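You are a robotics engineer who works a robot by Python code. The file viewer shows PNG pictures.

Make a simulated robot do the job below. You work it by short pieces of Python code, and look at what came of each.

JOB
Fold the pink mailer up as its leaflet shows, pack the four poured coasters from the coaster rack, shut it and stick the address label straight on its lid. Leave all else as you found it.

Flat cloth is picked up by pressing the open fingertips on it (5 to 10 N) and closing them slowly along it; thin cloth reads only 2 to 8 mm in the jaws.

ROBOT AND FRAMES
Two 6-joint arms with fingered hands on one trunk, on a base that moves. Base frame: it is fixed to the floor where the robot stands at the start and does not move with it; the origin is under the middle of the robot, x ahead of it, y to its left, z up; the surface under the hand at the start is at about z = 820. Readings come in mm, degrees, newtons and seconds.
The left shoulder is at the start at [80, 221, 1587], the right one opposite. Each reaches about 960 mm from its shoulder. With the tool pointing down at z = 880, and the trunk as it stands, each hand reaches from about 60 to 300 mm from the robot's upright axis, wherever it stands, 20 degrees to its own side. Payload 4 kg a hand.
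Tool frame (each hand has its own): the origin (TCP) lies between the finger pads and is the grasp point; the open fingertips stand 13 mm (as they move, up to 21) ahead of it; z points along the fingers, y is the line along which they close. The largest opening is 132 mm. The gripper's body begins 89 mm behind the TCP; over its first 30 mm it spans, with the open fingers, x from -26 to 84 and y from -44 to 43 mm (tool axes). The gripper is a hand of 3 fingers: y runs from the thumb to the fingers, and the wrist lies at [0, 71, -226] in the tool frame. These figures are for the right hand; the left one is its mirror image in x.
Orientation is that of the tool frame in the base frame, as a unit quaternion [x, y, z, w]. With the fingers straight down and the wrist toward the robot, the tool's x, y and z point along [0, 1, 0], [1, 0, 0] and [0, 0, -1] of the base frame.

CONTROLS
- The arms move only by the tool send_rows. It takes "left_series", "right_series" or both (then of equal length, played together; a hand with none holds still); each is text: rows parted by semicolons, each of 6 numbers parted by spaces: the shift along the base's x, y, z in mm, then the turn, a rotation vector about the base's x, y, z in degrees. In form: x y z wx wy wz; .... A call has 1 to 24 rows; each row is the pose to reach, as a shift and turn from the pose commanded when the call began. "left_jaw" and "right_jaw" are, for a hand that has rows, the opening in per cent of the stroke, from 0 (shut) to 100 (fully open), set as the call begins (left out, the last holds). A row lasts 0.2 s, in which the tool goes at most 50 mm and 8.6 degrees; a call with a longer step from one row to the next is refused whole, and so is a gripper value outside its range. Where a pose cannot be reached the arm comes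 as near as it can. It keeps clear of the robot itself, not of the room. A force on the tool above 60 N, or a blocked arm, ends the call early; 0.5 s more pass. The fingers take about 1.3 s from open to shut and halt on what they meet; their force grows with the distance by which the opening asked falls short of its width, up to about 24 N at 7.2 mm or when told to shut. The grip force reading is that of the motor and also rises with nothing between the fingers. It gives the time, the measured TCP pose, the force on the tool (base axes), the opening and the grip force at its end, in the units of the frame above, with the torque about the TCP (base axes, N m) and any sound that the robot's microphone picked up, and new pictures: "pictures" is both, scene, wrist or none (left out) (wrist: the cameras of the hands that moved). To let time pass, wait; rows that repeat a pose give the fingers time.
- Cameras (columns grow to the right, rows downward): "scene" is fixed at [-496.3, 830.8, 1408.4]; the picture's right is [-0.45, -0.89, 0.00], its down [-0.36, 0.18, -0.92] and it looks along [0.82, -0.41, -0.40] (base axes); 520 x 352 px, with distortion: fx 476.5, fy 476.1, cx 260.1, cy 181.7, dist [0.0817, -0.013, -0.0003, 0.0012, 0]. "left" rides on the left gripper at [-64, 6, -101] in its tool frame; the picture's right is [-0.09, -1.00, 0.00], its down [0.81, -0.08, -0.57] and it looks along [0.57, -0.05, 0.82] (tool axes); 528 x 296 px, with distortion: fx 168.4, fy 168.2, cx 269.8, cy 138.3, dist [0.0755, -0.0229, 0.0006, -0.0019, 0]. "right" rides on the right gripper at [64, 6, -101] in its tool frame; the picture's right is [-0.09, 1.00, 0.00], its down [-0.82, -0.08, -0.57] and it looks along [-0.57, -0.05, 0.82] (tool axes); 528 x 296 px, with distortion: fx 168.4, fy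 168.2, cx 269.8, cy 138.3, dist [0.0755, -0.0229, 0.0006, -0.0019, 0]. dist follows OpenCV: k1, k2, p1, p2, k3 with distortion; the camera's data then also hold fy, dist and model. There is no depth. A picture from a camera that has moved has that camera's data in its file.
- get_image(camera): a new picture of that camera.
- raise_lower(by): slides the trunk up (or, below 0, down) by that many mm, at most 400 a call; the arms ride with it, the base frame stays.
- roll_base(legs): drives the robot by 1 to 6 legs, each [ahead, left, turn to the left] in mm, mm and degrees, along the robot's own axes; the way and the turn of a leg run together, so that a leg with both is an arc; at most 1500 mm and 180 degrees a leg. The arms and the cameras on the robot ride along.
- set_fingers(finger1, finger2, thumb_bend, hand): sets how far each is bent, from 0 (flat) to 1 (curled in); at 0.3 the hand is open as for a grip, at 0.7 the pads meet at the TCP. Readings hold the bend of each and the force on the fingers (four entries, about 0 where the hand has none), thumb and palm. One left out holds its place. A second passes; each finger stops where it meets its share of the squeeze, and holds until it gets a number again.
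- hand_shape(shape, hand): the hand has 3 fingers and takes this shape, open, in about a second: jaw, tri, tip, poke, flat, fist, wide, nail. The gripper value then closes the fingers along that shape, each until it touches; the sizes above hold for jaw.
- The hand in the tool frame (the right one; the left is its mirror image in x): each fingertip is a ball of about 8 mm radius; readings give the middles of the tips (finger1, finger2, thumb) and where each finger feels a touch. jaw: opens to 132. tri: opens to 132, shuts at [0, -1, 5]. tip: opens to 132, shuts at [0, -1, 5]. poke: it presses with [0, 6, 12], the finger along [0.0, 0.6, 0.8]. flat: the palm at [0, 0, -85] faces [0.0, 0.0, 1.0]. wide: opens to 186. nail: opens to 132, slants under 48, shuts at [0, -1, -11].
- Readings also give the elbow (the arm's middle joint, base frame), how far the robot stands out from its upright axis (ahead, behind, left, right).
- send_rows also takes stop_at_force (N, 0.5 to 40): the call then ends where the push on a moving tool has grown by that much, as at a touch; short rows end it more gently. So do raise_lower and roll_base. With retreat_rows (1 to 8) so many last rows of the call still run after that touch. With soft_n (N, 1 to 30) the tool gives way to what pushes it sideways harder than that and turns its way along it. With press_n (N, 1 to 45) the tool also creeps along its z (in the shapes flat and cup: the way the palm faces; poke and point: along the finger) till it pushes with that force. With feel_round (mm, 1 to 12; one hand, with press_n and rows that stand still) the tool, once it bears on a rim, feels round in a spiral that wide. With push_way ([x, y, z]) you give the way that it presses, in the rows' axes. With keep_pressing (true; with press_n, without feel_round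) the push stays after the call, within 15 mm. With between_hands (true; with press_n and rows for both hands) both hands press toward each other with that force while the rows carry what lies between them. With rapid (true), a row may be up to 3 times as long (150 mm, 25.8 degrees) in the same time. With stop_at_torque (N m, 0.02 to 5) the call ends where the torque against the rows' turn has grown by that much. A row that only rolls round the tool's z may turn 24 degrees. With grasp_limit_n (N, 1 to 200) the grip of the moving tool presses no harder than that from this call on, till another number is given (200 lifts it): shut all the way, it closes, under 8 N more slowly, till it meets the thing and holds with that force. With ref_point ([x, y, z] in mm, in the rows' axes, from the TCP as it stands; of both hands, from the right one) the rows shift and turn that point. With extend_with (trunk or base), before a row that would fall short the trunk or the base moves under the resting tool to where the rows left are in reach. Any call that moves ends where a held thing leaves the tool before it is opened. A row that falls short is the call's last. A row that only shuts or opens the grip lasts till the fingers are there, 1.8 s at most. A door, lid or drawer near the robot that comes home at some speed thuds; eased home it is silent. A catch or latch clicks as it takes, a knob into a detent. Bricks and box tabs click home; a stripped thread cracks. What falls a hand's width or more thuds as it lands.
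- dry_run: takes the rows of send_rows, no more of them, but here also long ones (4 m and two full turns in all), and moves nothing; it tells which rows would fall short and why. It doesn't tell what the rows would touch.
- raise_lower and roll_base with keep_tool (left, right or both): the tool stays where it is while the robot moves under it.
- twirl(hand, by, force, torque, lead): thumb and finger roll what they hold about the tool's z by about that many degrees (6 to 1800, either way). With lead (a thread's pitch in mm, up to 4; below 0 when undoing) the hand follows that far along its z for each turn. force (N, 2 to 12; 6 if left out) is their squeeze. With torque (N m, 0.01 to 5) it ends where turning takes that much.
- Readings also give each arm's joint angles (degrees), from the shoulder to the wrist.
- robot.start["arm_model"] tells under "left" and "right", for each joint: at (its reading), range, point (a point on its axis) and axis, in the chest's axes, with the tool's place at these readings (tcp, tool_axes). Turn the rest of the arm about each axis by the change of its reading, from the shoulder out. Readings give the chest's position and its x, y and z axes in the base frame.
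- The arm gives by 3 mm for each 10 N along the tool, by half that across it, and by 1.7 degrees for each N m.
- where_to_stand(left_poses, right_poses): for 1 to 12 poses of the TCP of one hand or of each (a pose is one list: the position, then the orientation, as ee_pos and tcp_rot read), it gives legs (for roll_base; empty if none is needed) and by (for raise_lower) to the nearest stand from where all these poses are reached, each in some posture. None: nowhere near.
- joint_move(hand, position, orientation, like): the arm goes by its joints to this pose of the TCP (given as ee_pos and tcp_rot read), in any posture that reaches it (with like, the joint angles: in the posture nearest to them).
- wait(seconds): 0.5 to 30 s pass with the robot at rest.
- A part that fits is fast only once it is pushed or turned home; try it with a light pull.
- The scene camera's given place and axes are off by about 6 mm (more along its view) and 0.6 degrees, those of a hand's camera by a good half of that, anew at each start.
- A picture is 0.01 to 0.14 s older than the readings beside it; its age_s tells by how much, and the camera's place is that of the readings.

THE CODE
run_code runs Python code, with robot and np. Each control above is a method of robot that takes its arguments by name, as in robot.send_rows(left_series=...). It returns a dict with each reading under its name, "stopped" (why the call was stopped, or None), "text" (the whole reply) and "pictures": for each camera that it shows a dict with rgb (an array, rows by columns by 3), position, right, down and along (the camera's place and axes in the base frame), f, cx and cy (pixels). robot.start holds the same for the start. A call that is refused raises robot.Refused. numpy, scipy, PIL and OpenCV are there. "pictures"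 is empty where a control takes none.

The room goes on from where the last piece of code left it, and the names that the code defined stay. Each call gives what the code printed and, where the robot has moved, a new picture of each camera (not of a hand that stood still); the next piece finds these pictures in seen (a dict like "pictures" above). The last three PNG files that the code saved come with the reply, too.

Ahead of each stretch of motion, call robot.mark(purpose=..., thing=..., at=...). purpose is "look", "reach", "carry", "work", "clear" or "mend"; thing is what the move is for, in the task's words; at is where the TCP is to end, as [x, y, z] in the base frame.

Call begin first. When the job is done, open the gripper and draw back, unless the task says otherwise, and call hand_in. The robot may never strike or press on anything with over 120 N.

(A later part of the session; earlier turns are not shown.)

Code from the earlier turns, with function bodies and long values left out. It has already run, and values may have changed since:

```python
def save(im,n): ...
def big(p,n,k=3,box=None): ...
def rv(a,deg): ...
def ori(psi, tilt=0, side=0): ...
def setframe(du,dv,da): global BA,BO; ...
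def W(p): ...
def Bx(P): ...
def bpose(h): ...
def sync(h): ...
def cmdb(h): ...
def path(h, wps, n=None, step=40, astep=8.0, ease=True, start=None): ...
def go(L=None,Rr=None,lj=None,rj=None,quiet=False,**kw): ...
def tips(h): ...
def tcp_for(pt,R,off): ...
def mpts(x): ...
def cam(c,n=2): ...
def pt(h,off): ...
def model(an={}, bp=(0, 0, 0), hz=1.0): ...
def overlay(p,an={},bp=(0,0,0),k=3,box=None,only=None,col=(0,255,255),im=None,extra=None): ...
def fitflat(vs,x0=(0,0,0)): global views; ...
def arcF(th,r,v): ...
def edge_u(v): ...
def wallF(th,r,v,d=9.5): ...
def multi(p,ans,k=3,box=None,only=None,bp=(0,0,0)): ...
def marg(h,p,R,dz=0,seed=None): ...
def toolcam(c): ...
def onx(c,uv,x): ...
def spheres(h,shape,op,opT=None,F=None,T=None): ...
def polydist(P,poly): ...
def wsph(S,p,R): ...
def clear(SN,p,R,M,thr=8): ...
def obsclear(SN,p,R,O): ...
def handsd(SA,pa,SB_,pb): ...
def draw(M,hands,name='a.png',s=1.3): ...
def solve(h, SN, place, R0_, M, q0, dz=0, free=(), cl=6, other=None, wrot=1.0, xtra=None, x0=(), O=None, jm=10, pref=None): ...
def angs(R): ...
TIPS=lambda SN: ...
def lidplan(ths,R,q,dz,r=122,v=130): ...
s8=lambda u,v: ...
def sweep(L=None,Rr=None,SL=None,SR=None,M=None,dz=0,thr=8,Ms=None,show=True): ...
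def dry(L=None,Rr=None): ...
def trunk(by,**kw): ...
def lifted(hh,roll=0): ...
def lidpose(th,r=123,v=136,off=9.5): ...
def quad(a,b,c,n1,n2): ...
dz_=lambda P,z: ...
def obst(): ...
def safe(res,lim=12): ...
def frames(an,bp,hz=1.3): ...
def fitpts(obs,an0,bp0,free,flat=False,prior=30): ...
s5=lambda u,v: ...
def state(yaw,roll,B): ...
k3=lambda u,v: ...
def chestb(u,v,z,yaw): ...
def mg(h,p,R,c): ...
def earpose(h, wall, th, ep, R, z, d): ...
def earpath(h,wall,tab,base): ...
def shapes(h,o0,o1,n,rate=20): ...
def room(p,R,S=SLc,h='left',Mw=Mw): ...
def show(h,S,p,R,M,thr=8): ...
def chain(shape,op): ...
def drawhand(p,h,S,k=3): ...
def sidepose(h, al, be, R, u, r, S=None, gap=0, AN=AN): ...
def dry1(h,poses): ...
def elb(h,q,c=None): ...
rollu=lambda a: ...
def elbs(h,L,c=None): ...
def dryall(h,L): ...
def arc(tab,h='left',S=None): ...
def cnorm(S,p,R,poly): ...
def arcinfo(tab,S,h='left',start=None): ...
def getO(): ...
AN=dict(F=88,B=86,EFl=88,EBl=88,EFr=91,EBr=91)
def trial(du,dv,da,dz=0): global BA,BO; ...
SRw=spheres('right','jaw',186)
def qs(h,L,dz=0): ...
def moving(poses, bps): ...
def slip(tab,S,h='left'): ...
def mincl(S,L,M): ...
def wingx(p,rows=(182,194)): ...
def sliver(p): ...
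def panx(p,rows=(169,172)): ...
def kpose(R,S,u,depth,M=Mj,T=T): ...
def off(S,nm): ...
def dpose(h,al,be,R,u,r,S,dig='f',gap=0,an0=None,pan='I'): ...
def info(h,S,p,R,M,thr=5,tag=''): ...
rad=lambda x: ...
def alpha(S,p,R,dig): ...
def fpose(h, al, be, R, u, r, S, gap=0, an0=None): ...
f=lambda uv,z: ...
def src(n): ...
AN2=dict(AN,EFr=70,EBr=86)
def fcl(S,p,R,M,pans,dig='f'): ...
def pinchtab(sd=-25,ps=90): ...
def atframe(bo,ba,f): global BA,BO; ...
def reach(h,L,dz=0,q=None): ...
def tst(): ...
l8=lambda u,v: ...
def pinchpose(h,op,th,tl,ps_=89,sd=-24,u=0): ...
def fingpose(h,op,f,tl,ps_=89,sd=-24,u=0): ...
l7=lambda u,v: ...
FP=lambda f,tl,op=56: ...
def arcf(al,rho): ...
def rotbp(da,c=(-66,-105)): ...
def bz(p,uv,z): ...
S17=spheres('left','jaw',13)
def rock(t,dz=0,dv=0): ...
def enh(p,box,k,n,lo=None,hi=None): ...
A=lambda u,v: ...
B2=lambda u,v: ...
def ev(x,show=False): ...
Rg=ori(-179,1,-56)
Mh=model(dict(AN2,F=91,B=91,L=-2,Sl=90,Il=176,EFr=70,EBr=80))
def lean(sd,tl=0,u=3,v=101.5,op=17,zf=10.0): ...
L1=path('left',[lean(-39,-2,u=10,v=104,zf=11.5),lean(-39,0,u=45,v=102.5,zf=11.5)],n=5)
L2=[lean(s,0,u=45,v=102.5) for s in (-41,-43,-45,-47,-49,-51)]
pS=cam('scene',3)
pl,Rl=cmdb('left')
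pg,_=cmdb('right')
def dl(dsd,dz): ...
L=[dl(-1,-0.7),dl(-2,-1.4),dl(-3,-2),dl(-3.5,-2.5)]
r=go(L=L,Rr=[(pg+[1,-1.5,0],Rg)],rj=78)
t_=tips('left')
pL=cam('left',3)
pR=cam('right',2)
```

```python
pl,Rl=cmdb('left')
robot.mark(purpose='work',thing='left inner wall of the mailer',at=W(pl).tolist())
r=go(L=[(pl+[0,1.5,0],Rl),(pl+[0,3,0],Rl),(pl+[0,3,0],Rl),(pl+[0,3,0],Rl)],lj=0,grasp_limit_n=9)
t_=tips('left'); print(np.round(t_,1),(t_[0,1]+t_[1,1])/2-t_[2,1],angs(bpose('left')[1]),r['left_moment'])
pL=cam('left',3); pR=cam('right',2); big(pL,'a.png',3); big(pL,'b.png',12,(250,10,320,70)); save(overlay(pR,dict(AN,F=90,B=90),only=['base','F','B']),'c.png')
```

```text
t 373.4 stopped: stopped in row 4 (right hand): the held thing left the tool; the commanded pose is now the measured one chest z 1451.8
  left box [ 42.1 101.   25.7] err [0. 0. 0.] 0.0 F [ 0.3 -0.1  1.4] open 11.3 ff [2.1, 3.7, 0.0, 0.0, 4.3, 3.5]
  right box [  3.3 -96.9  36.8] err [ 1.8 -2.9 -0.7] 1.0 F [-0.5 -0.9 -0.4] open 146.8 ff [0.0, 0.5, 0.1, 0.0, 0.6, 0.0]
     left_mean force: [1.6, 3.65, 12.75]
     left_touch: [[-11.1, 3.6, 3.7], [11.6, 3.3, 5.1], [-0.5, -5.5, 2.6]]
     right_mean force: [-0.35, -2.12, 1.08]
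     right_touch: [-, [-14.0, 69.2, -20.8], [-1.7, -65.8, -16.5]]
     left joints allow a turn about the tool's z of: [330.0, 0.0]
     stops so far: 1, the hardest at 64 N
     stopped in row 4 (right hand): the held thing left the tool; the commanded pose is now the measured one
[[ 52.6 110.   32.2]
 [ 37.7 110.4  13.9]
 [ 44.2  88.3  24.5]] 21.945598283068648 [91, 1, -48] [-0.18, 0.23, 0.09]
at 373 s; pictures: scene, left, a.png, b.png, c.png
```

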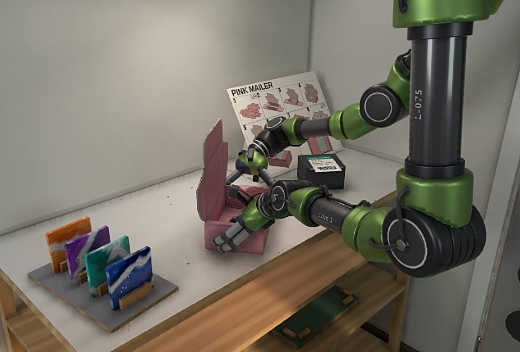

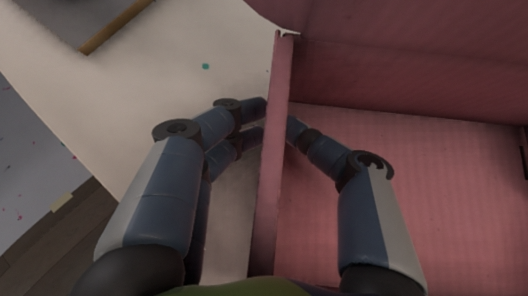

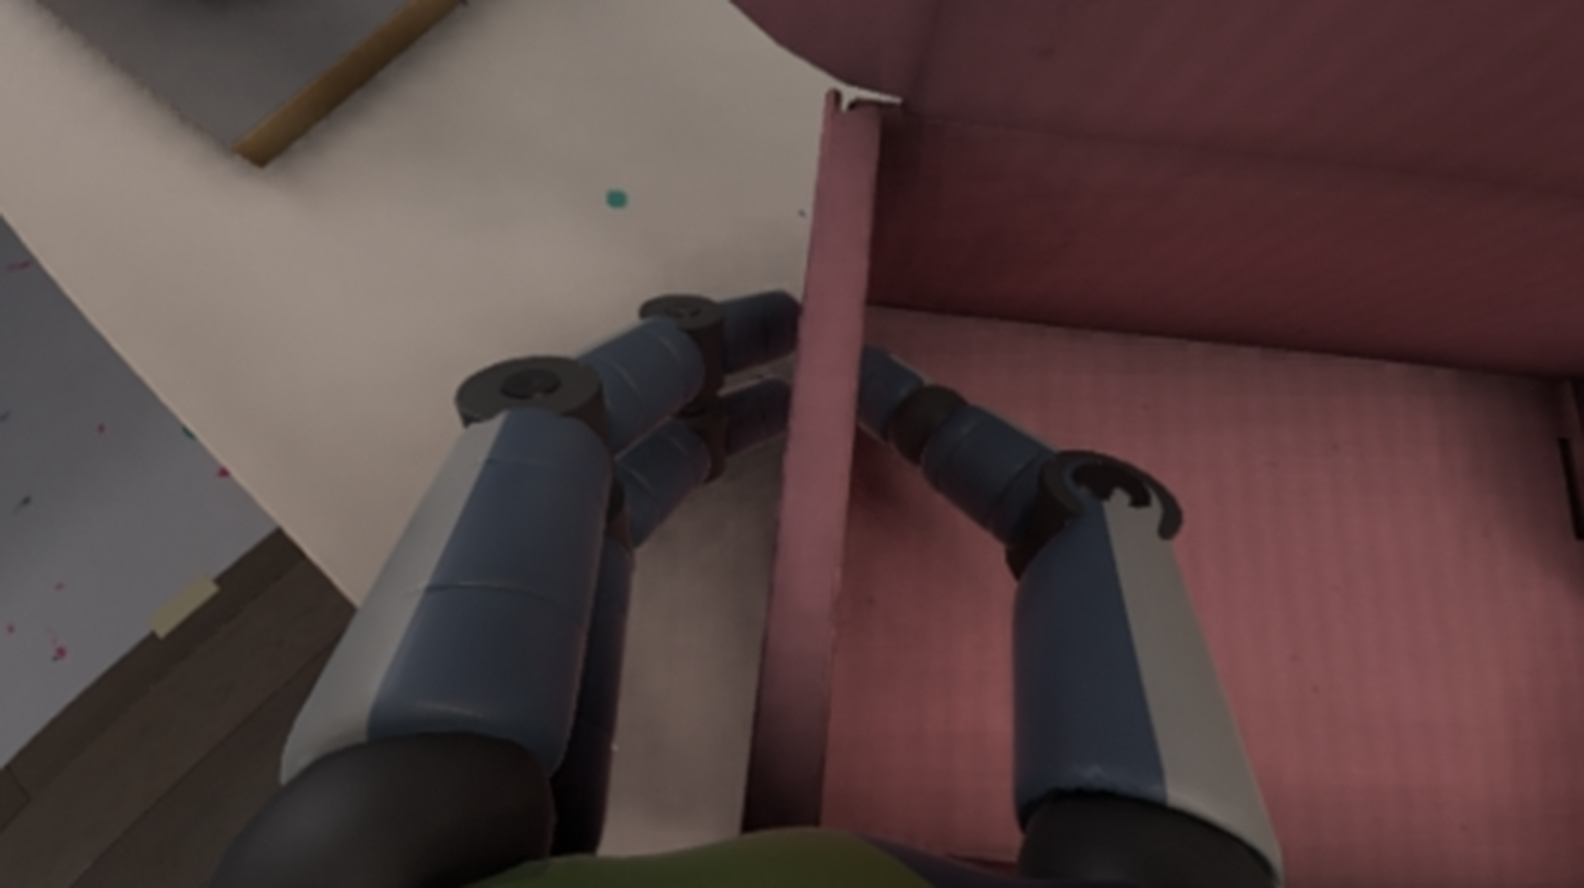

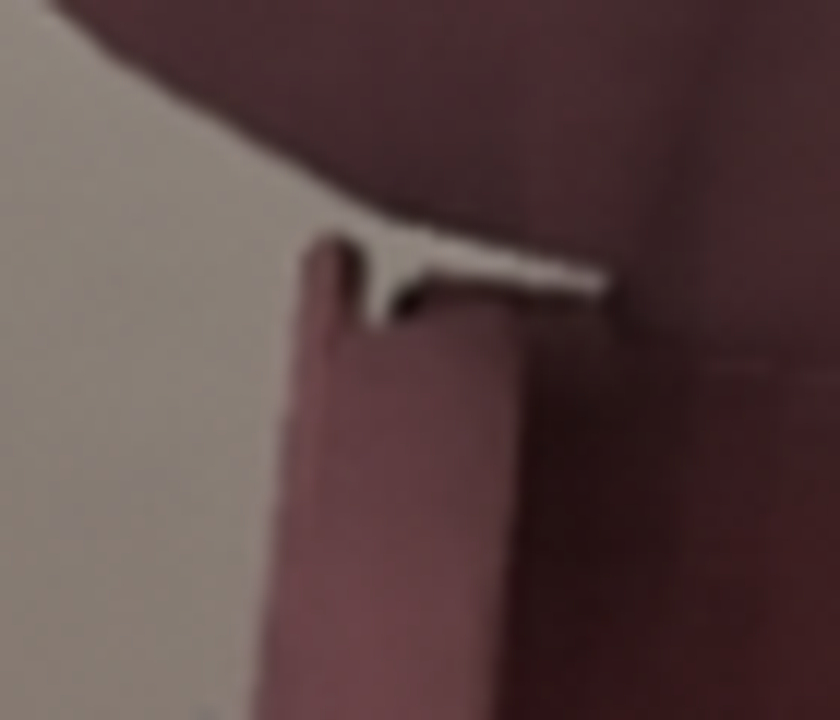

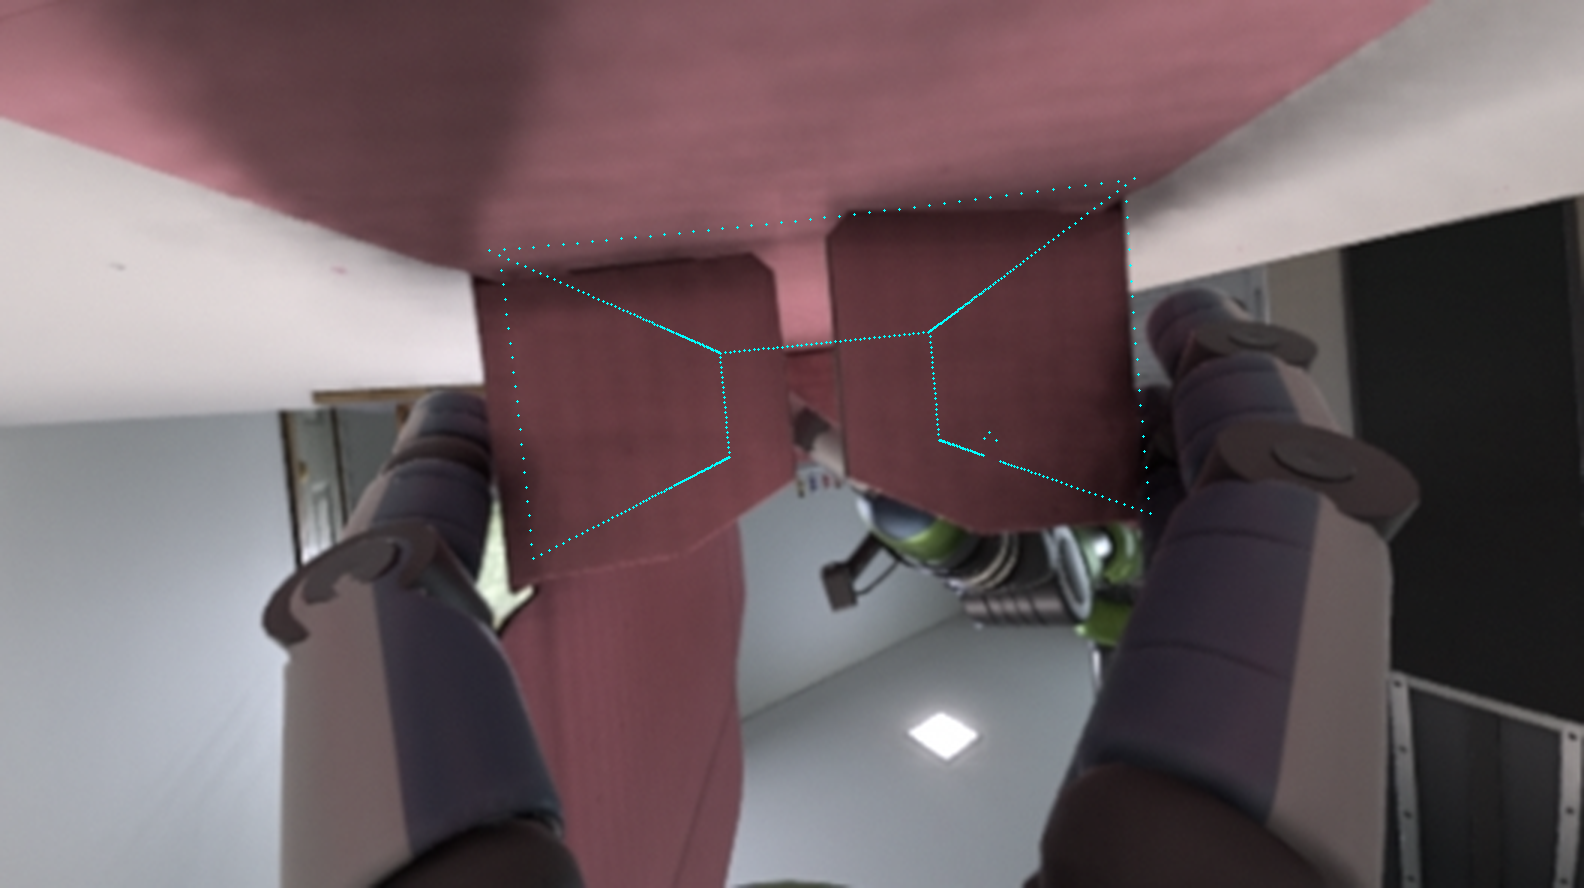

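```python
sync('left'); sync('right'); pl,Rl=cmdb('left')
def palmz():
    p,R=bpose('left'); return np.round(p+R@np.array([0,0,-118.]),2)
print(palmz())
def dl(f):
    R=Rl@rv([0,1,0],-7*f); c=pl+Rl@np.array([0,0,4.]); return (c-R@np.array([0,0,4.])+[-1*f,3.5*f,-6.5*f],R)
L=[dl(f) for f in (0.25,0.5,0.7,0.85,1,1,1)]
print(dryall('left',L))
robot.mark(purpose='work',thing='top strip of the left wall of the mailer',at=W(L[-1][0]).tolist())
r=go(L=L)
t_=tips('left'); print(np.round(t_,1),(t_[0,1]+t_[1,1])/2-t_[2,1],angs(bpose('left')[1]),r['left_moment'],palmz())
pL=cam('left',3); pR=cam('right',2); big(pL,'a.png',3); big(pL,'b.png',12,(250,10,320,70)); save(overlay(pR,dict(AN,F=90,B=90),only=['base','F','B']),'c.png')
```

```text
[-45.38  98.19 104.86]
every row is in reach
t 375.5 stopped: None chest z 1453.5
  left box [ 39.1 100.6  32.7] err [-1.7 -3.9 13.9] 1.5 F [ 4.3  3.4 32. ] open 9.8 ff [4.0, 5.3, 0.0, 0.0, 3.3, 34.5]
  right box [  1.8 -96.7  38.6] err [-1.5  0.2  1.8] 0.6 F [-3.3 -1.9 -0.9] open 145.5 ff [0.1, 6.1, 0.0, 0.0, 2.1, 0.1]
     left_mean force: [-0.46, 5.65, 32.58]
     left_touch: [[-11.5, 5.2, 4.7], [10.7, 3.5, 5.7], [-0.3, -4.6, 2.3]]
     right_mean force: [-0.02, -3.98, 0.24]
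     right_touch: [-, [-13.4, 70.7, -20.4], [-1.3, -65.7, -16.4]]
     left joints allow a turn about the tool's z of: [0.0, 0.0]
     stops so far: 1, the hardest at 64 N
[[ 50.2 111.   39.6]
 [ 36.7 111.2  20.2]
 [ 40.8  89.   31.2]] 22.19190677154127 [91, 2, -55] [-2.82, 2.0, 0.26] [-56.95  97.06 101.13]
at 376 s; pictures: scene, left, a.png, b.png, c.png
```

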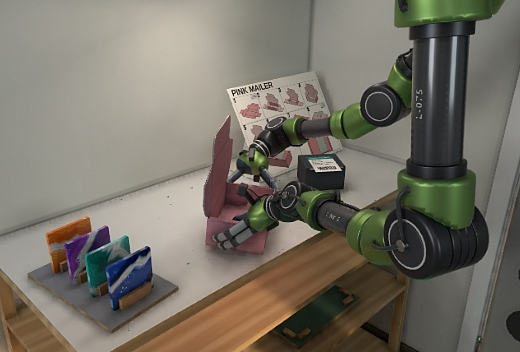

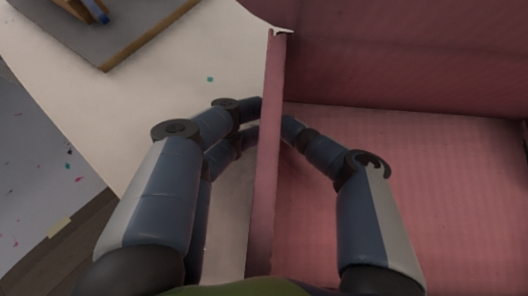

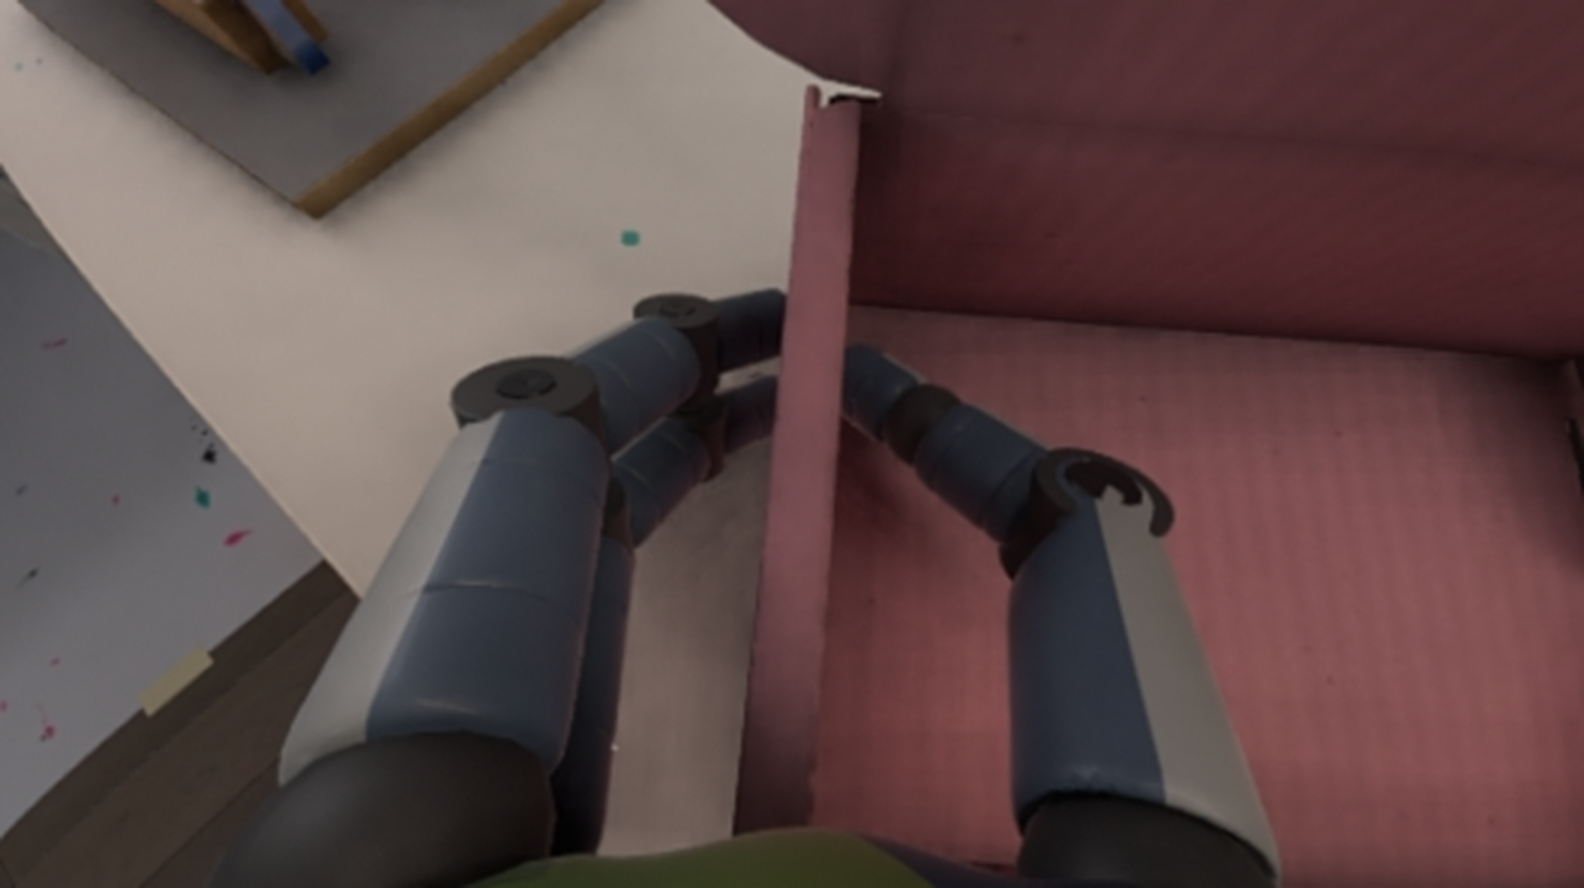

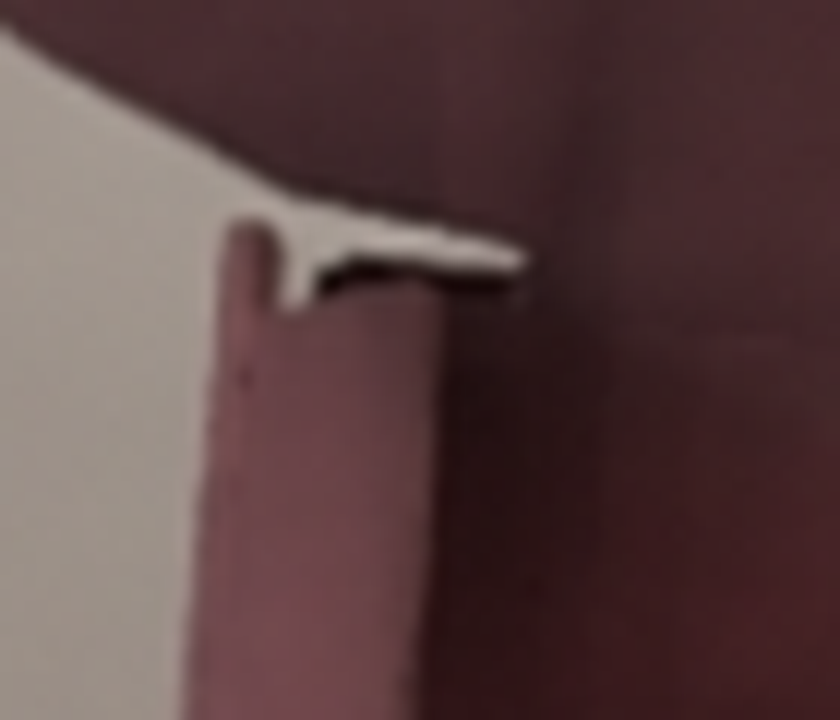

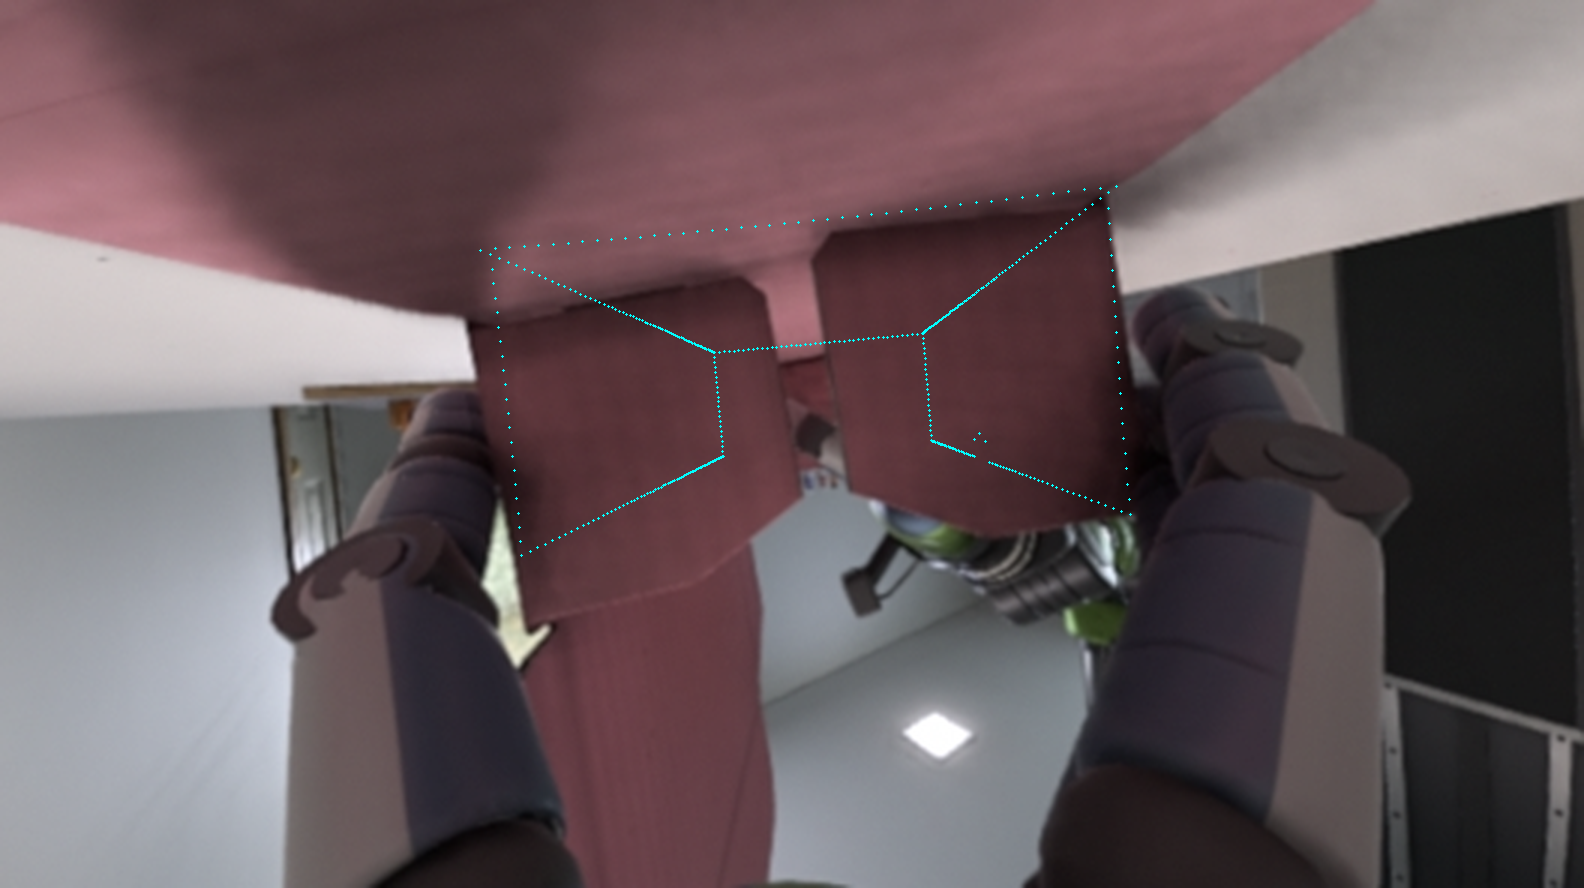

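```python
L=[dl(f) for f in (0.7,0.4,0.15,0)]+[(pl+[2,1,0],Rl@rv([0,1,0],1.0))]
robot.mark(purpose='mend',thing='left wall of the mailer',at=W(L[-1][0]).tolist())
r=go(L=L,lj=14)
t_=tips('left'); print(np.round(t_,1),(t_[0,1]+t_[1,1])/2-t_[2,1],angs(bpose('left')[1]),r['left_moment'],palmz())
pL=cam('left',3); pR=cam('right',2); pS=cam('scene',2); big(pL,'a.png',3); big(pS,'b.png',7,(160,130,340,280)); save(overlay(pR,dict(AN,F=90,B=90),only=['base','F','B']),'c.png')
```

```text
t 377.1 stopped: None chest z 1451.9
  left box [ 44.4 102.   23.8] err [ 0.4 -0.  -1.9] 0.9 F [-0.1  0.2  1.3] open 17.2 ff [0.2, 0.7, 0.1, 0.0, 1.1, 0.2]
  right box [  3.5 -96.6  38.1] err [0.3 0.3 1.3] 0.2 F [-0.   0.2  0.1] open 146.1 ff [0.0, 0.4, 0.0, 0.0, 0.8, 0.1]
     left_touch: [-, [12.2, 7.6, 5.3], [-0.3, -6.1, 3.2]]
     right_touch: [-, [-13.9, 66.5, -14.8], [-2.1, -66.2, -13.5]]
     left joints allow a turn about the tool's z of: [330.0, 0.0]
     stops so far: 1, the hardest at 64 N
[[ 55.6 117.3  29.1]
 [ 41.1 116.7  10.8]
 [ 46.3  88.4  23. ]] 28.603397973607542 [91, 0, -48] [-0.02, 0.04, -0.01] [-42.68 100.25 103.38]
at 377 s; pictures: scene, left, a.png, b.png, c.png
```

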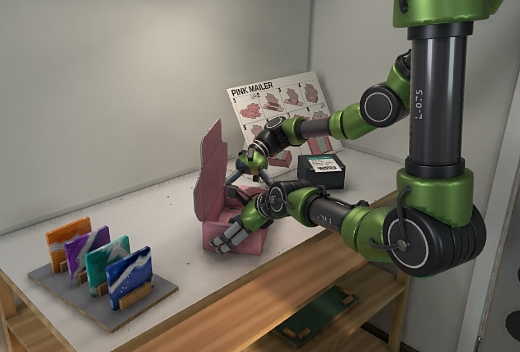

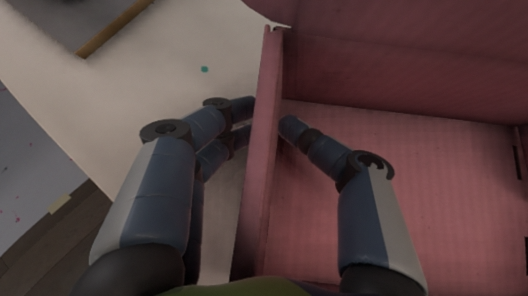

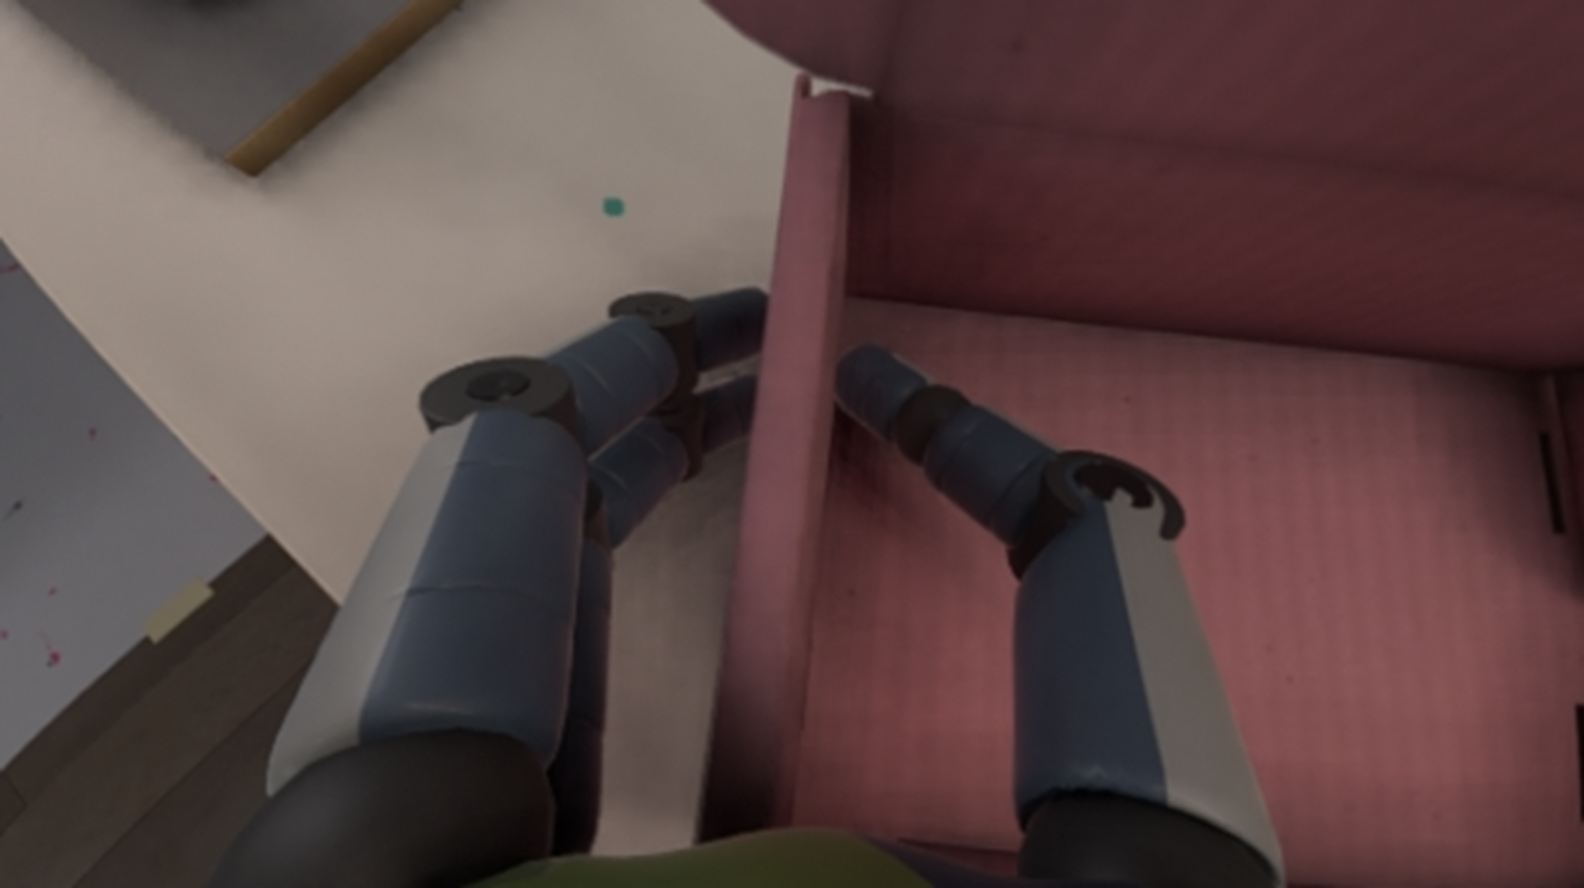

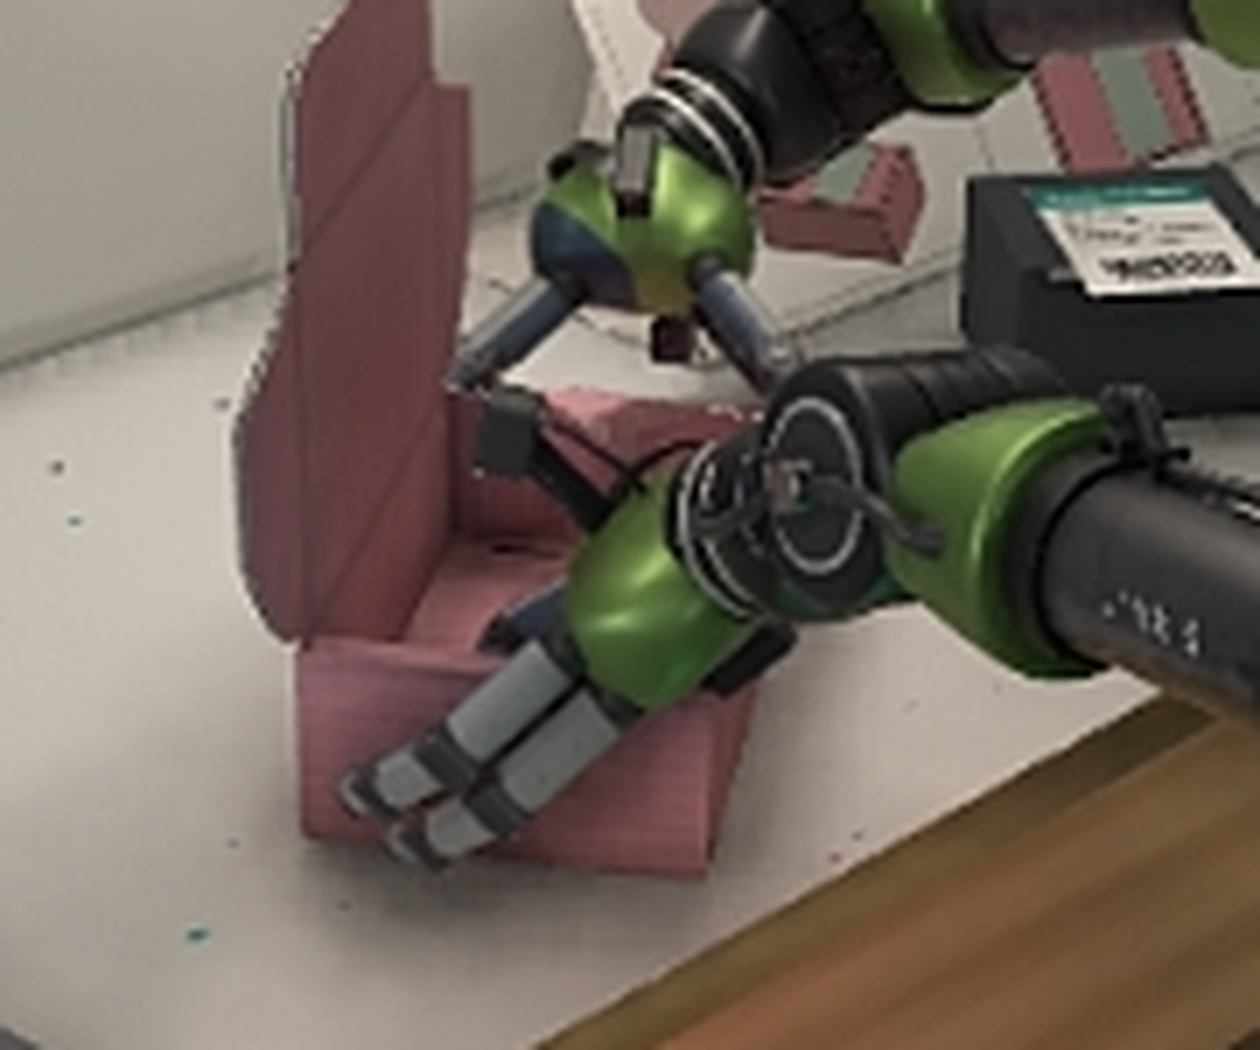

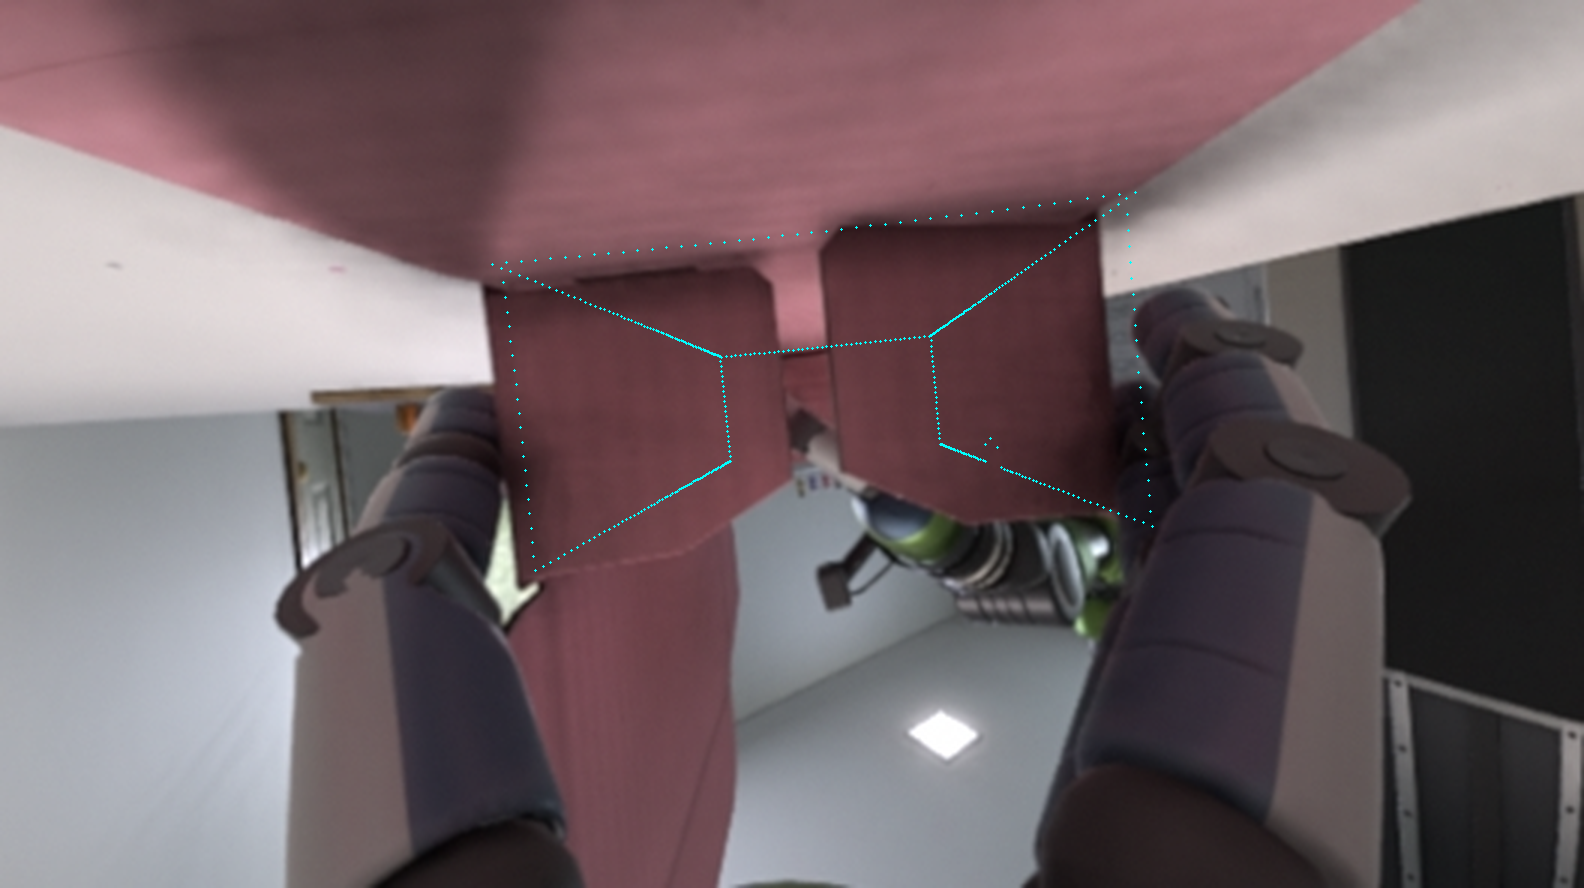

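```python
pL=cam('left',8); big(pL,'a.png',12,(250,10,320,70)); enh(pL,(225,140,295,280),8,'b.png')
print(Bx(np.array(pL['position'])))
for y,xs in ((150,(787,847)),(400,(755,818)),(600,(727,797))):
    print([bz(pL,k3(x,y),z) for x,z in zip(xs,(69.5,72))])
print(bz(pL,k3(803,76),69.5),bz(pL,k3(850,298),2.7),bz(pL,k3(1540,368),2.7))
```

```text
[ 10.24791356 104.83194847 137.8630546 ]
[array([[ 67. , 108.6,  69.5]]), array([[66. , 99.6, 72. ]])]
[array([[ 27.1, 109.7,  69.5]]), array([[ 27.3, 101.1,  72. ]])]
[array([[  1. , 110.5,  69.5]]), array([[  1.8, 101.8,  72. ]])]
[[ 80.3 107.1  69.5]] [[76.5 90.1  2.7]] [[  74.2 -112.2    2.7]]
at 377 s; pictures: a.png, b.png
```

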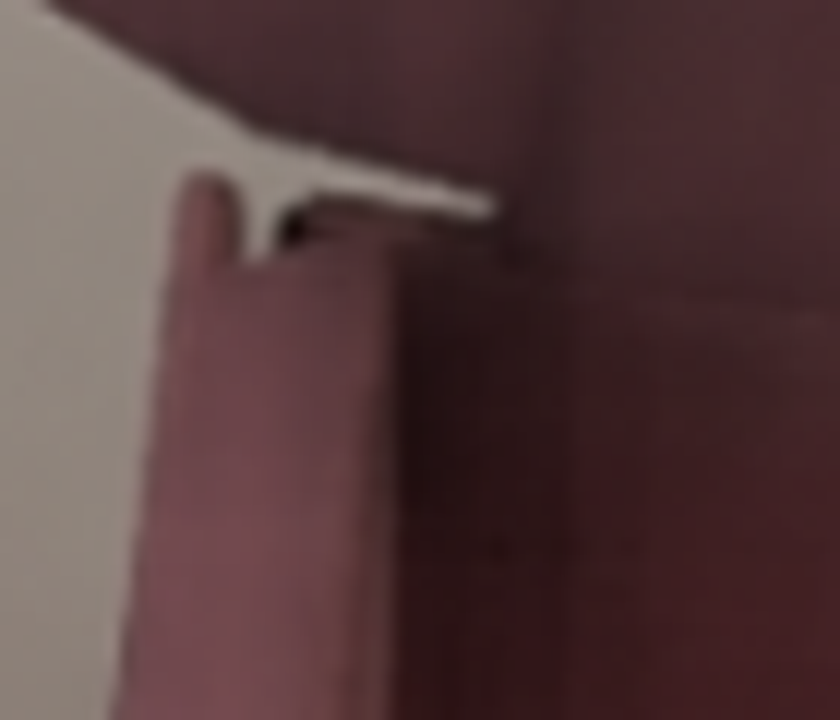

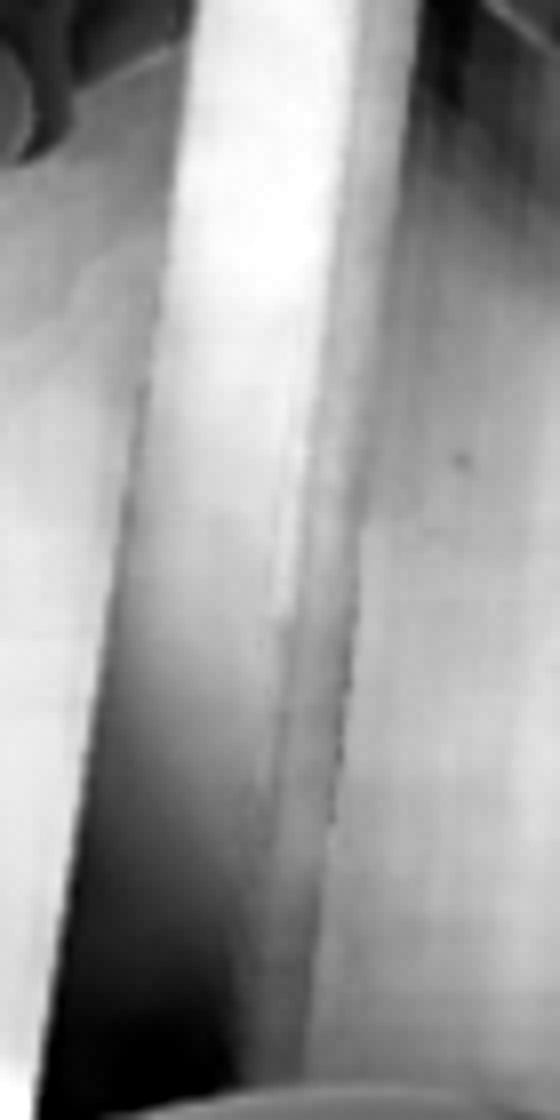

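```python
setframe(9,0.5,-1.3); O=getO(); sync('left'); sync('right')
pg,Rq=cmdb('right'); print(pg,angs(Rq))
robot.mark(purpose='work',thing='front and back walls of the mailer',at=W(pg).tolist())
r=go(Rr=[(pg+[1.5,1,0],Rq),(pg+[3,1,0],Rq),(pg+[3,1,0],Rq),(pg+[3,1,0],Rq)],rj=0,grasp_limit_n=9)
pl,Rl=cmdb('left'); print(pl,angs(Rl))
R1=ori(90,0,-51)
pc=np.array([44,101.5,0.]); pc[2]=103.2-(R1@np.array([0,0,-118.]))[2]; print(pc)
L=path('left',[(pc+[0,0,1],R1)],n=3)+[(pc+[0,0.5,-3],R1),(pc+[0,1,-6],R1),(pc+[0,1.5,-8],R1)]
print(dryall('left',L))
robot.mark(purpose='work',thing='top strip of the left wall of the mailer',at=W(L[-1][0]).tolist())
if not r['stopped']:
    r=go(L=L)
    t_=tips('left'); print(np.round(t_,1),(t_[0,1]+t_[1,1])/2-t_[2,1],angs(bpose('left')[1]),r['left_moment'],palmz())
pL=cam('left',3); pR=cam('right',2); big(pL,'a.png',3); big(pL,'b.png',12,(250,10,320,70)); save(overlay(pR,dict(AN,F=90,B=90),only=['base','F','B']),'c.png')
```

```text
[ -3.26580973 -97.17280728  38.1       ] [-179, 1, -56]
t 378.9 stopped: None chest z 1451.9
  left box [ 33.  104.2  24. ] err [-0.1  1.9  0.2] 0.2 F [ 0.9  3.4 -0.3] open 15.5 ff [1.3, 2.6, 0.1, 0.0, 1.0, 0.1]
  right box [ -0.4 -98.3  39.7] err [-0.1 -2.1  1.6] 0.3 F [-0.7 -2.6 -0.4] open 130.3 ff [4.3, 5.6, 0.0, 0.1, 8.3, 0.0]
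     left_mean force: [-1.6, 2.15, -0.52]
     left_touch: [[-10.8, 8.3, 5.0], [12.7, 10.0, 5.6], [0.6, -5.9, 3.6]]
     right_mean force: [1.5, -2.1, 0.04]
     right_touch: [[11.2, 68.2, 4.9], [-11.8, 67.4, -9.8], [-0.9, -65.5, -9.3]]
     right joints allow a turn about the tool's z of: [20.0, -30.0]
     stops so far: 1, the hardest at 64 N
[ 33.12166816 102.27152443  23.8       ] [92, 0, -48]
[ 44.         101.5         28.94019386]
every row is in reach
t 380.4 stopped: None chest z 1454.0
  left box [ 43.  104.4  26.3] err [-1.   1.4  5.4] 1.0 F [-0.6  1.7  6.7] open 16.1 ff [1.1, 3.5, 0.1, 0.0, 1.0, 7.7]
  right box [ -0.3 -97.9  39.4] err [-0.  -1.7  1.3] 0.6 F [ 0.4 -1.3  0.8] open 129.8 ff [3.6, 3.7, 0.1, 0.0, 10.2, 0.0]
     left_touch: [[-10.5, 8.2, 4.3], [12.3, 7.8, 5.2], [0.0, -6.3, 3.2]]
     right_touch: [[10.3, 65.5, 7.0], [-12.1, 66.2, -8.0], [-0.8, -67.7, -10.2]]
     left joints allow a turn about the tool's z of: [330.0, 0.0]
     stops so far: 1, the hardest at 64 N
[[ 54.2 119.8  33.8]
 [ 39.2 118.5  14.3]
 [ 44.7  90.3  25.1]] 28.876654135405957 [90, 0, -50] [-0.45, 0.56, 0.23] [-47.72 103.05 101.71]
at 380 s; pictures: scene, right, left, a.png, b.png, c.png
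```

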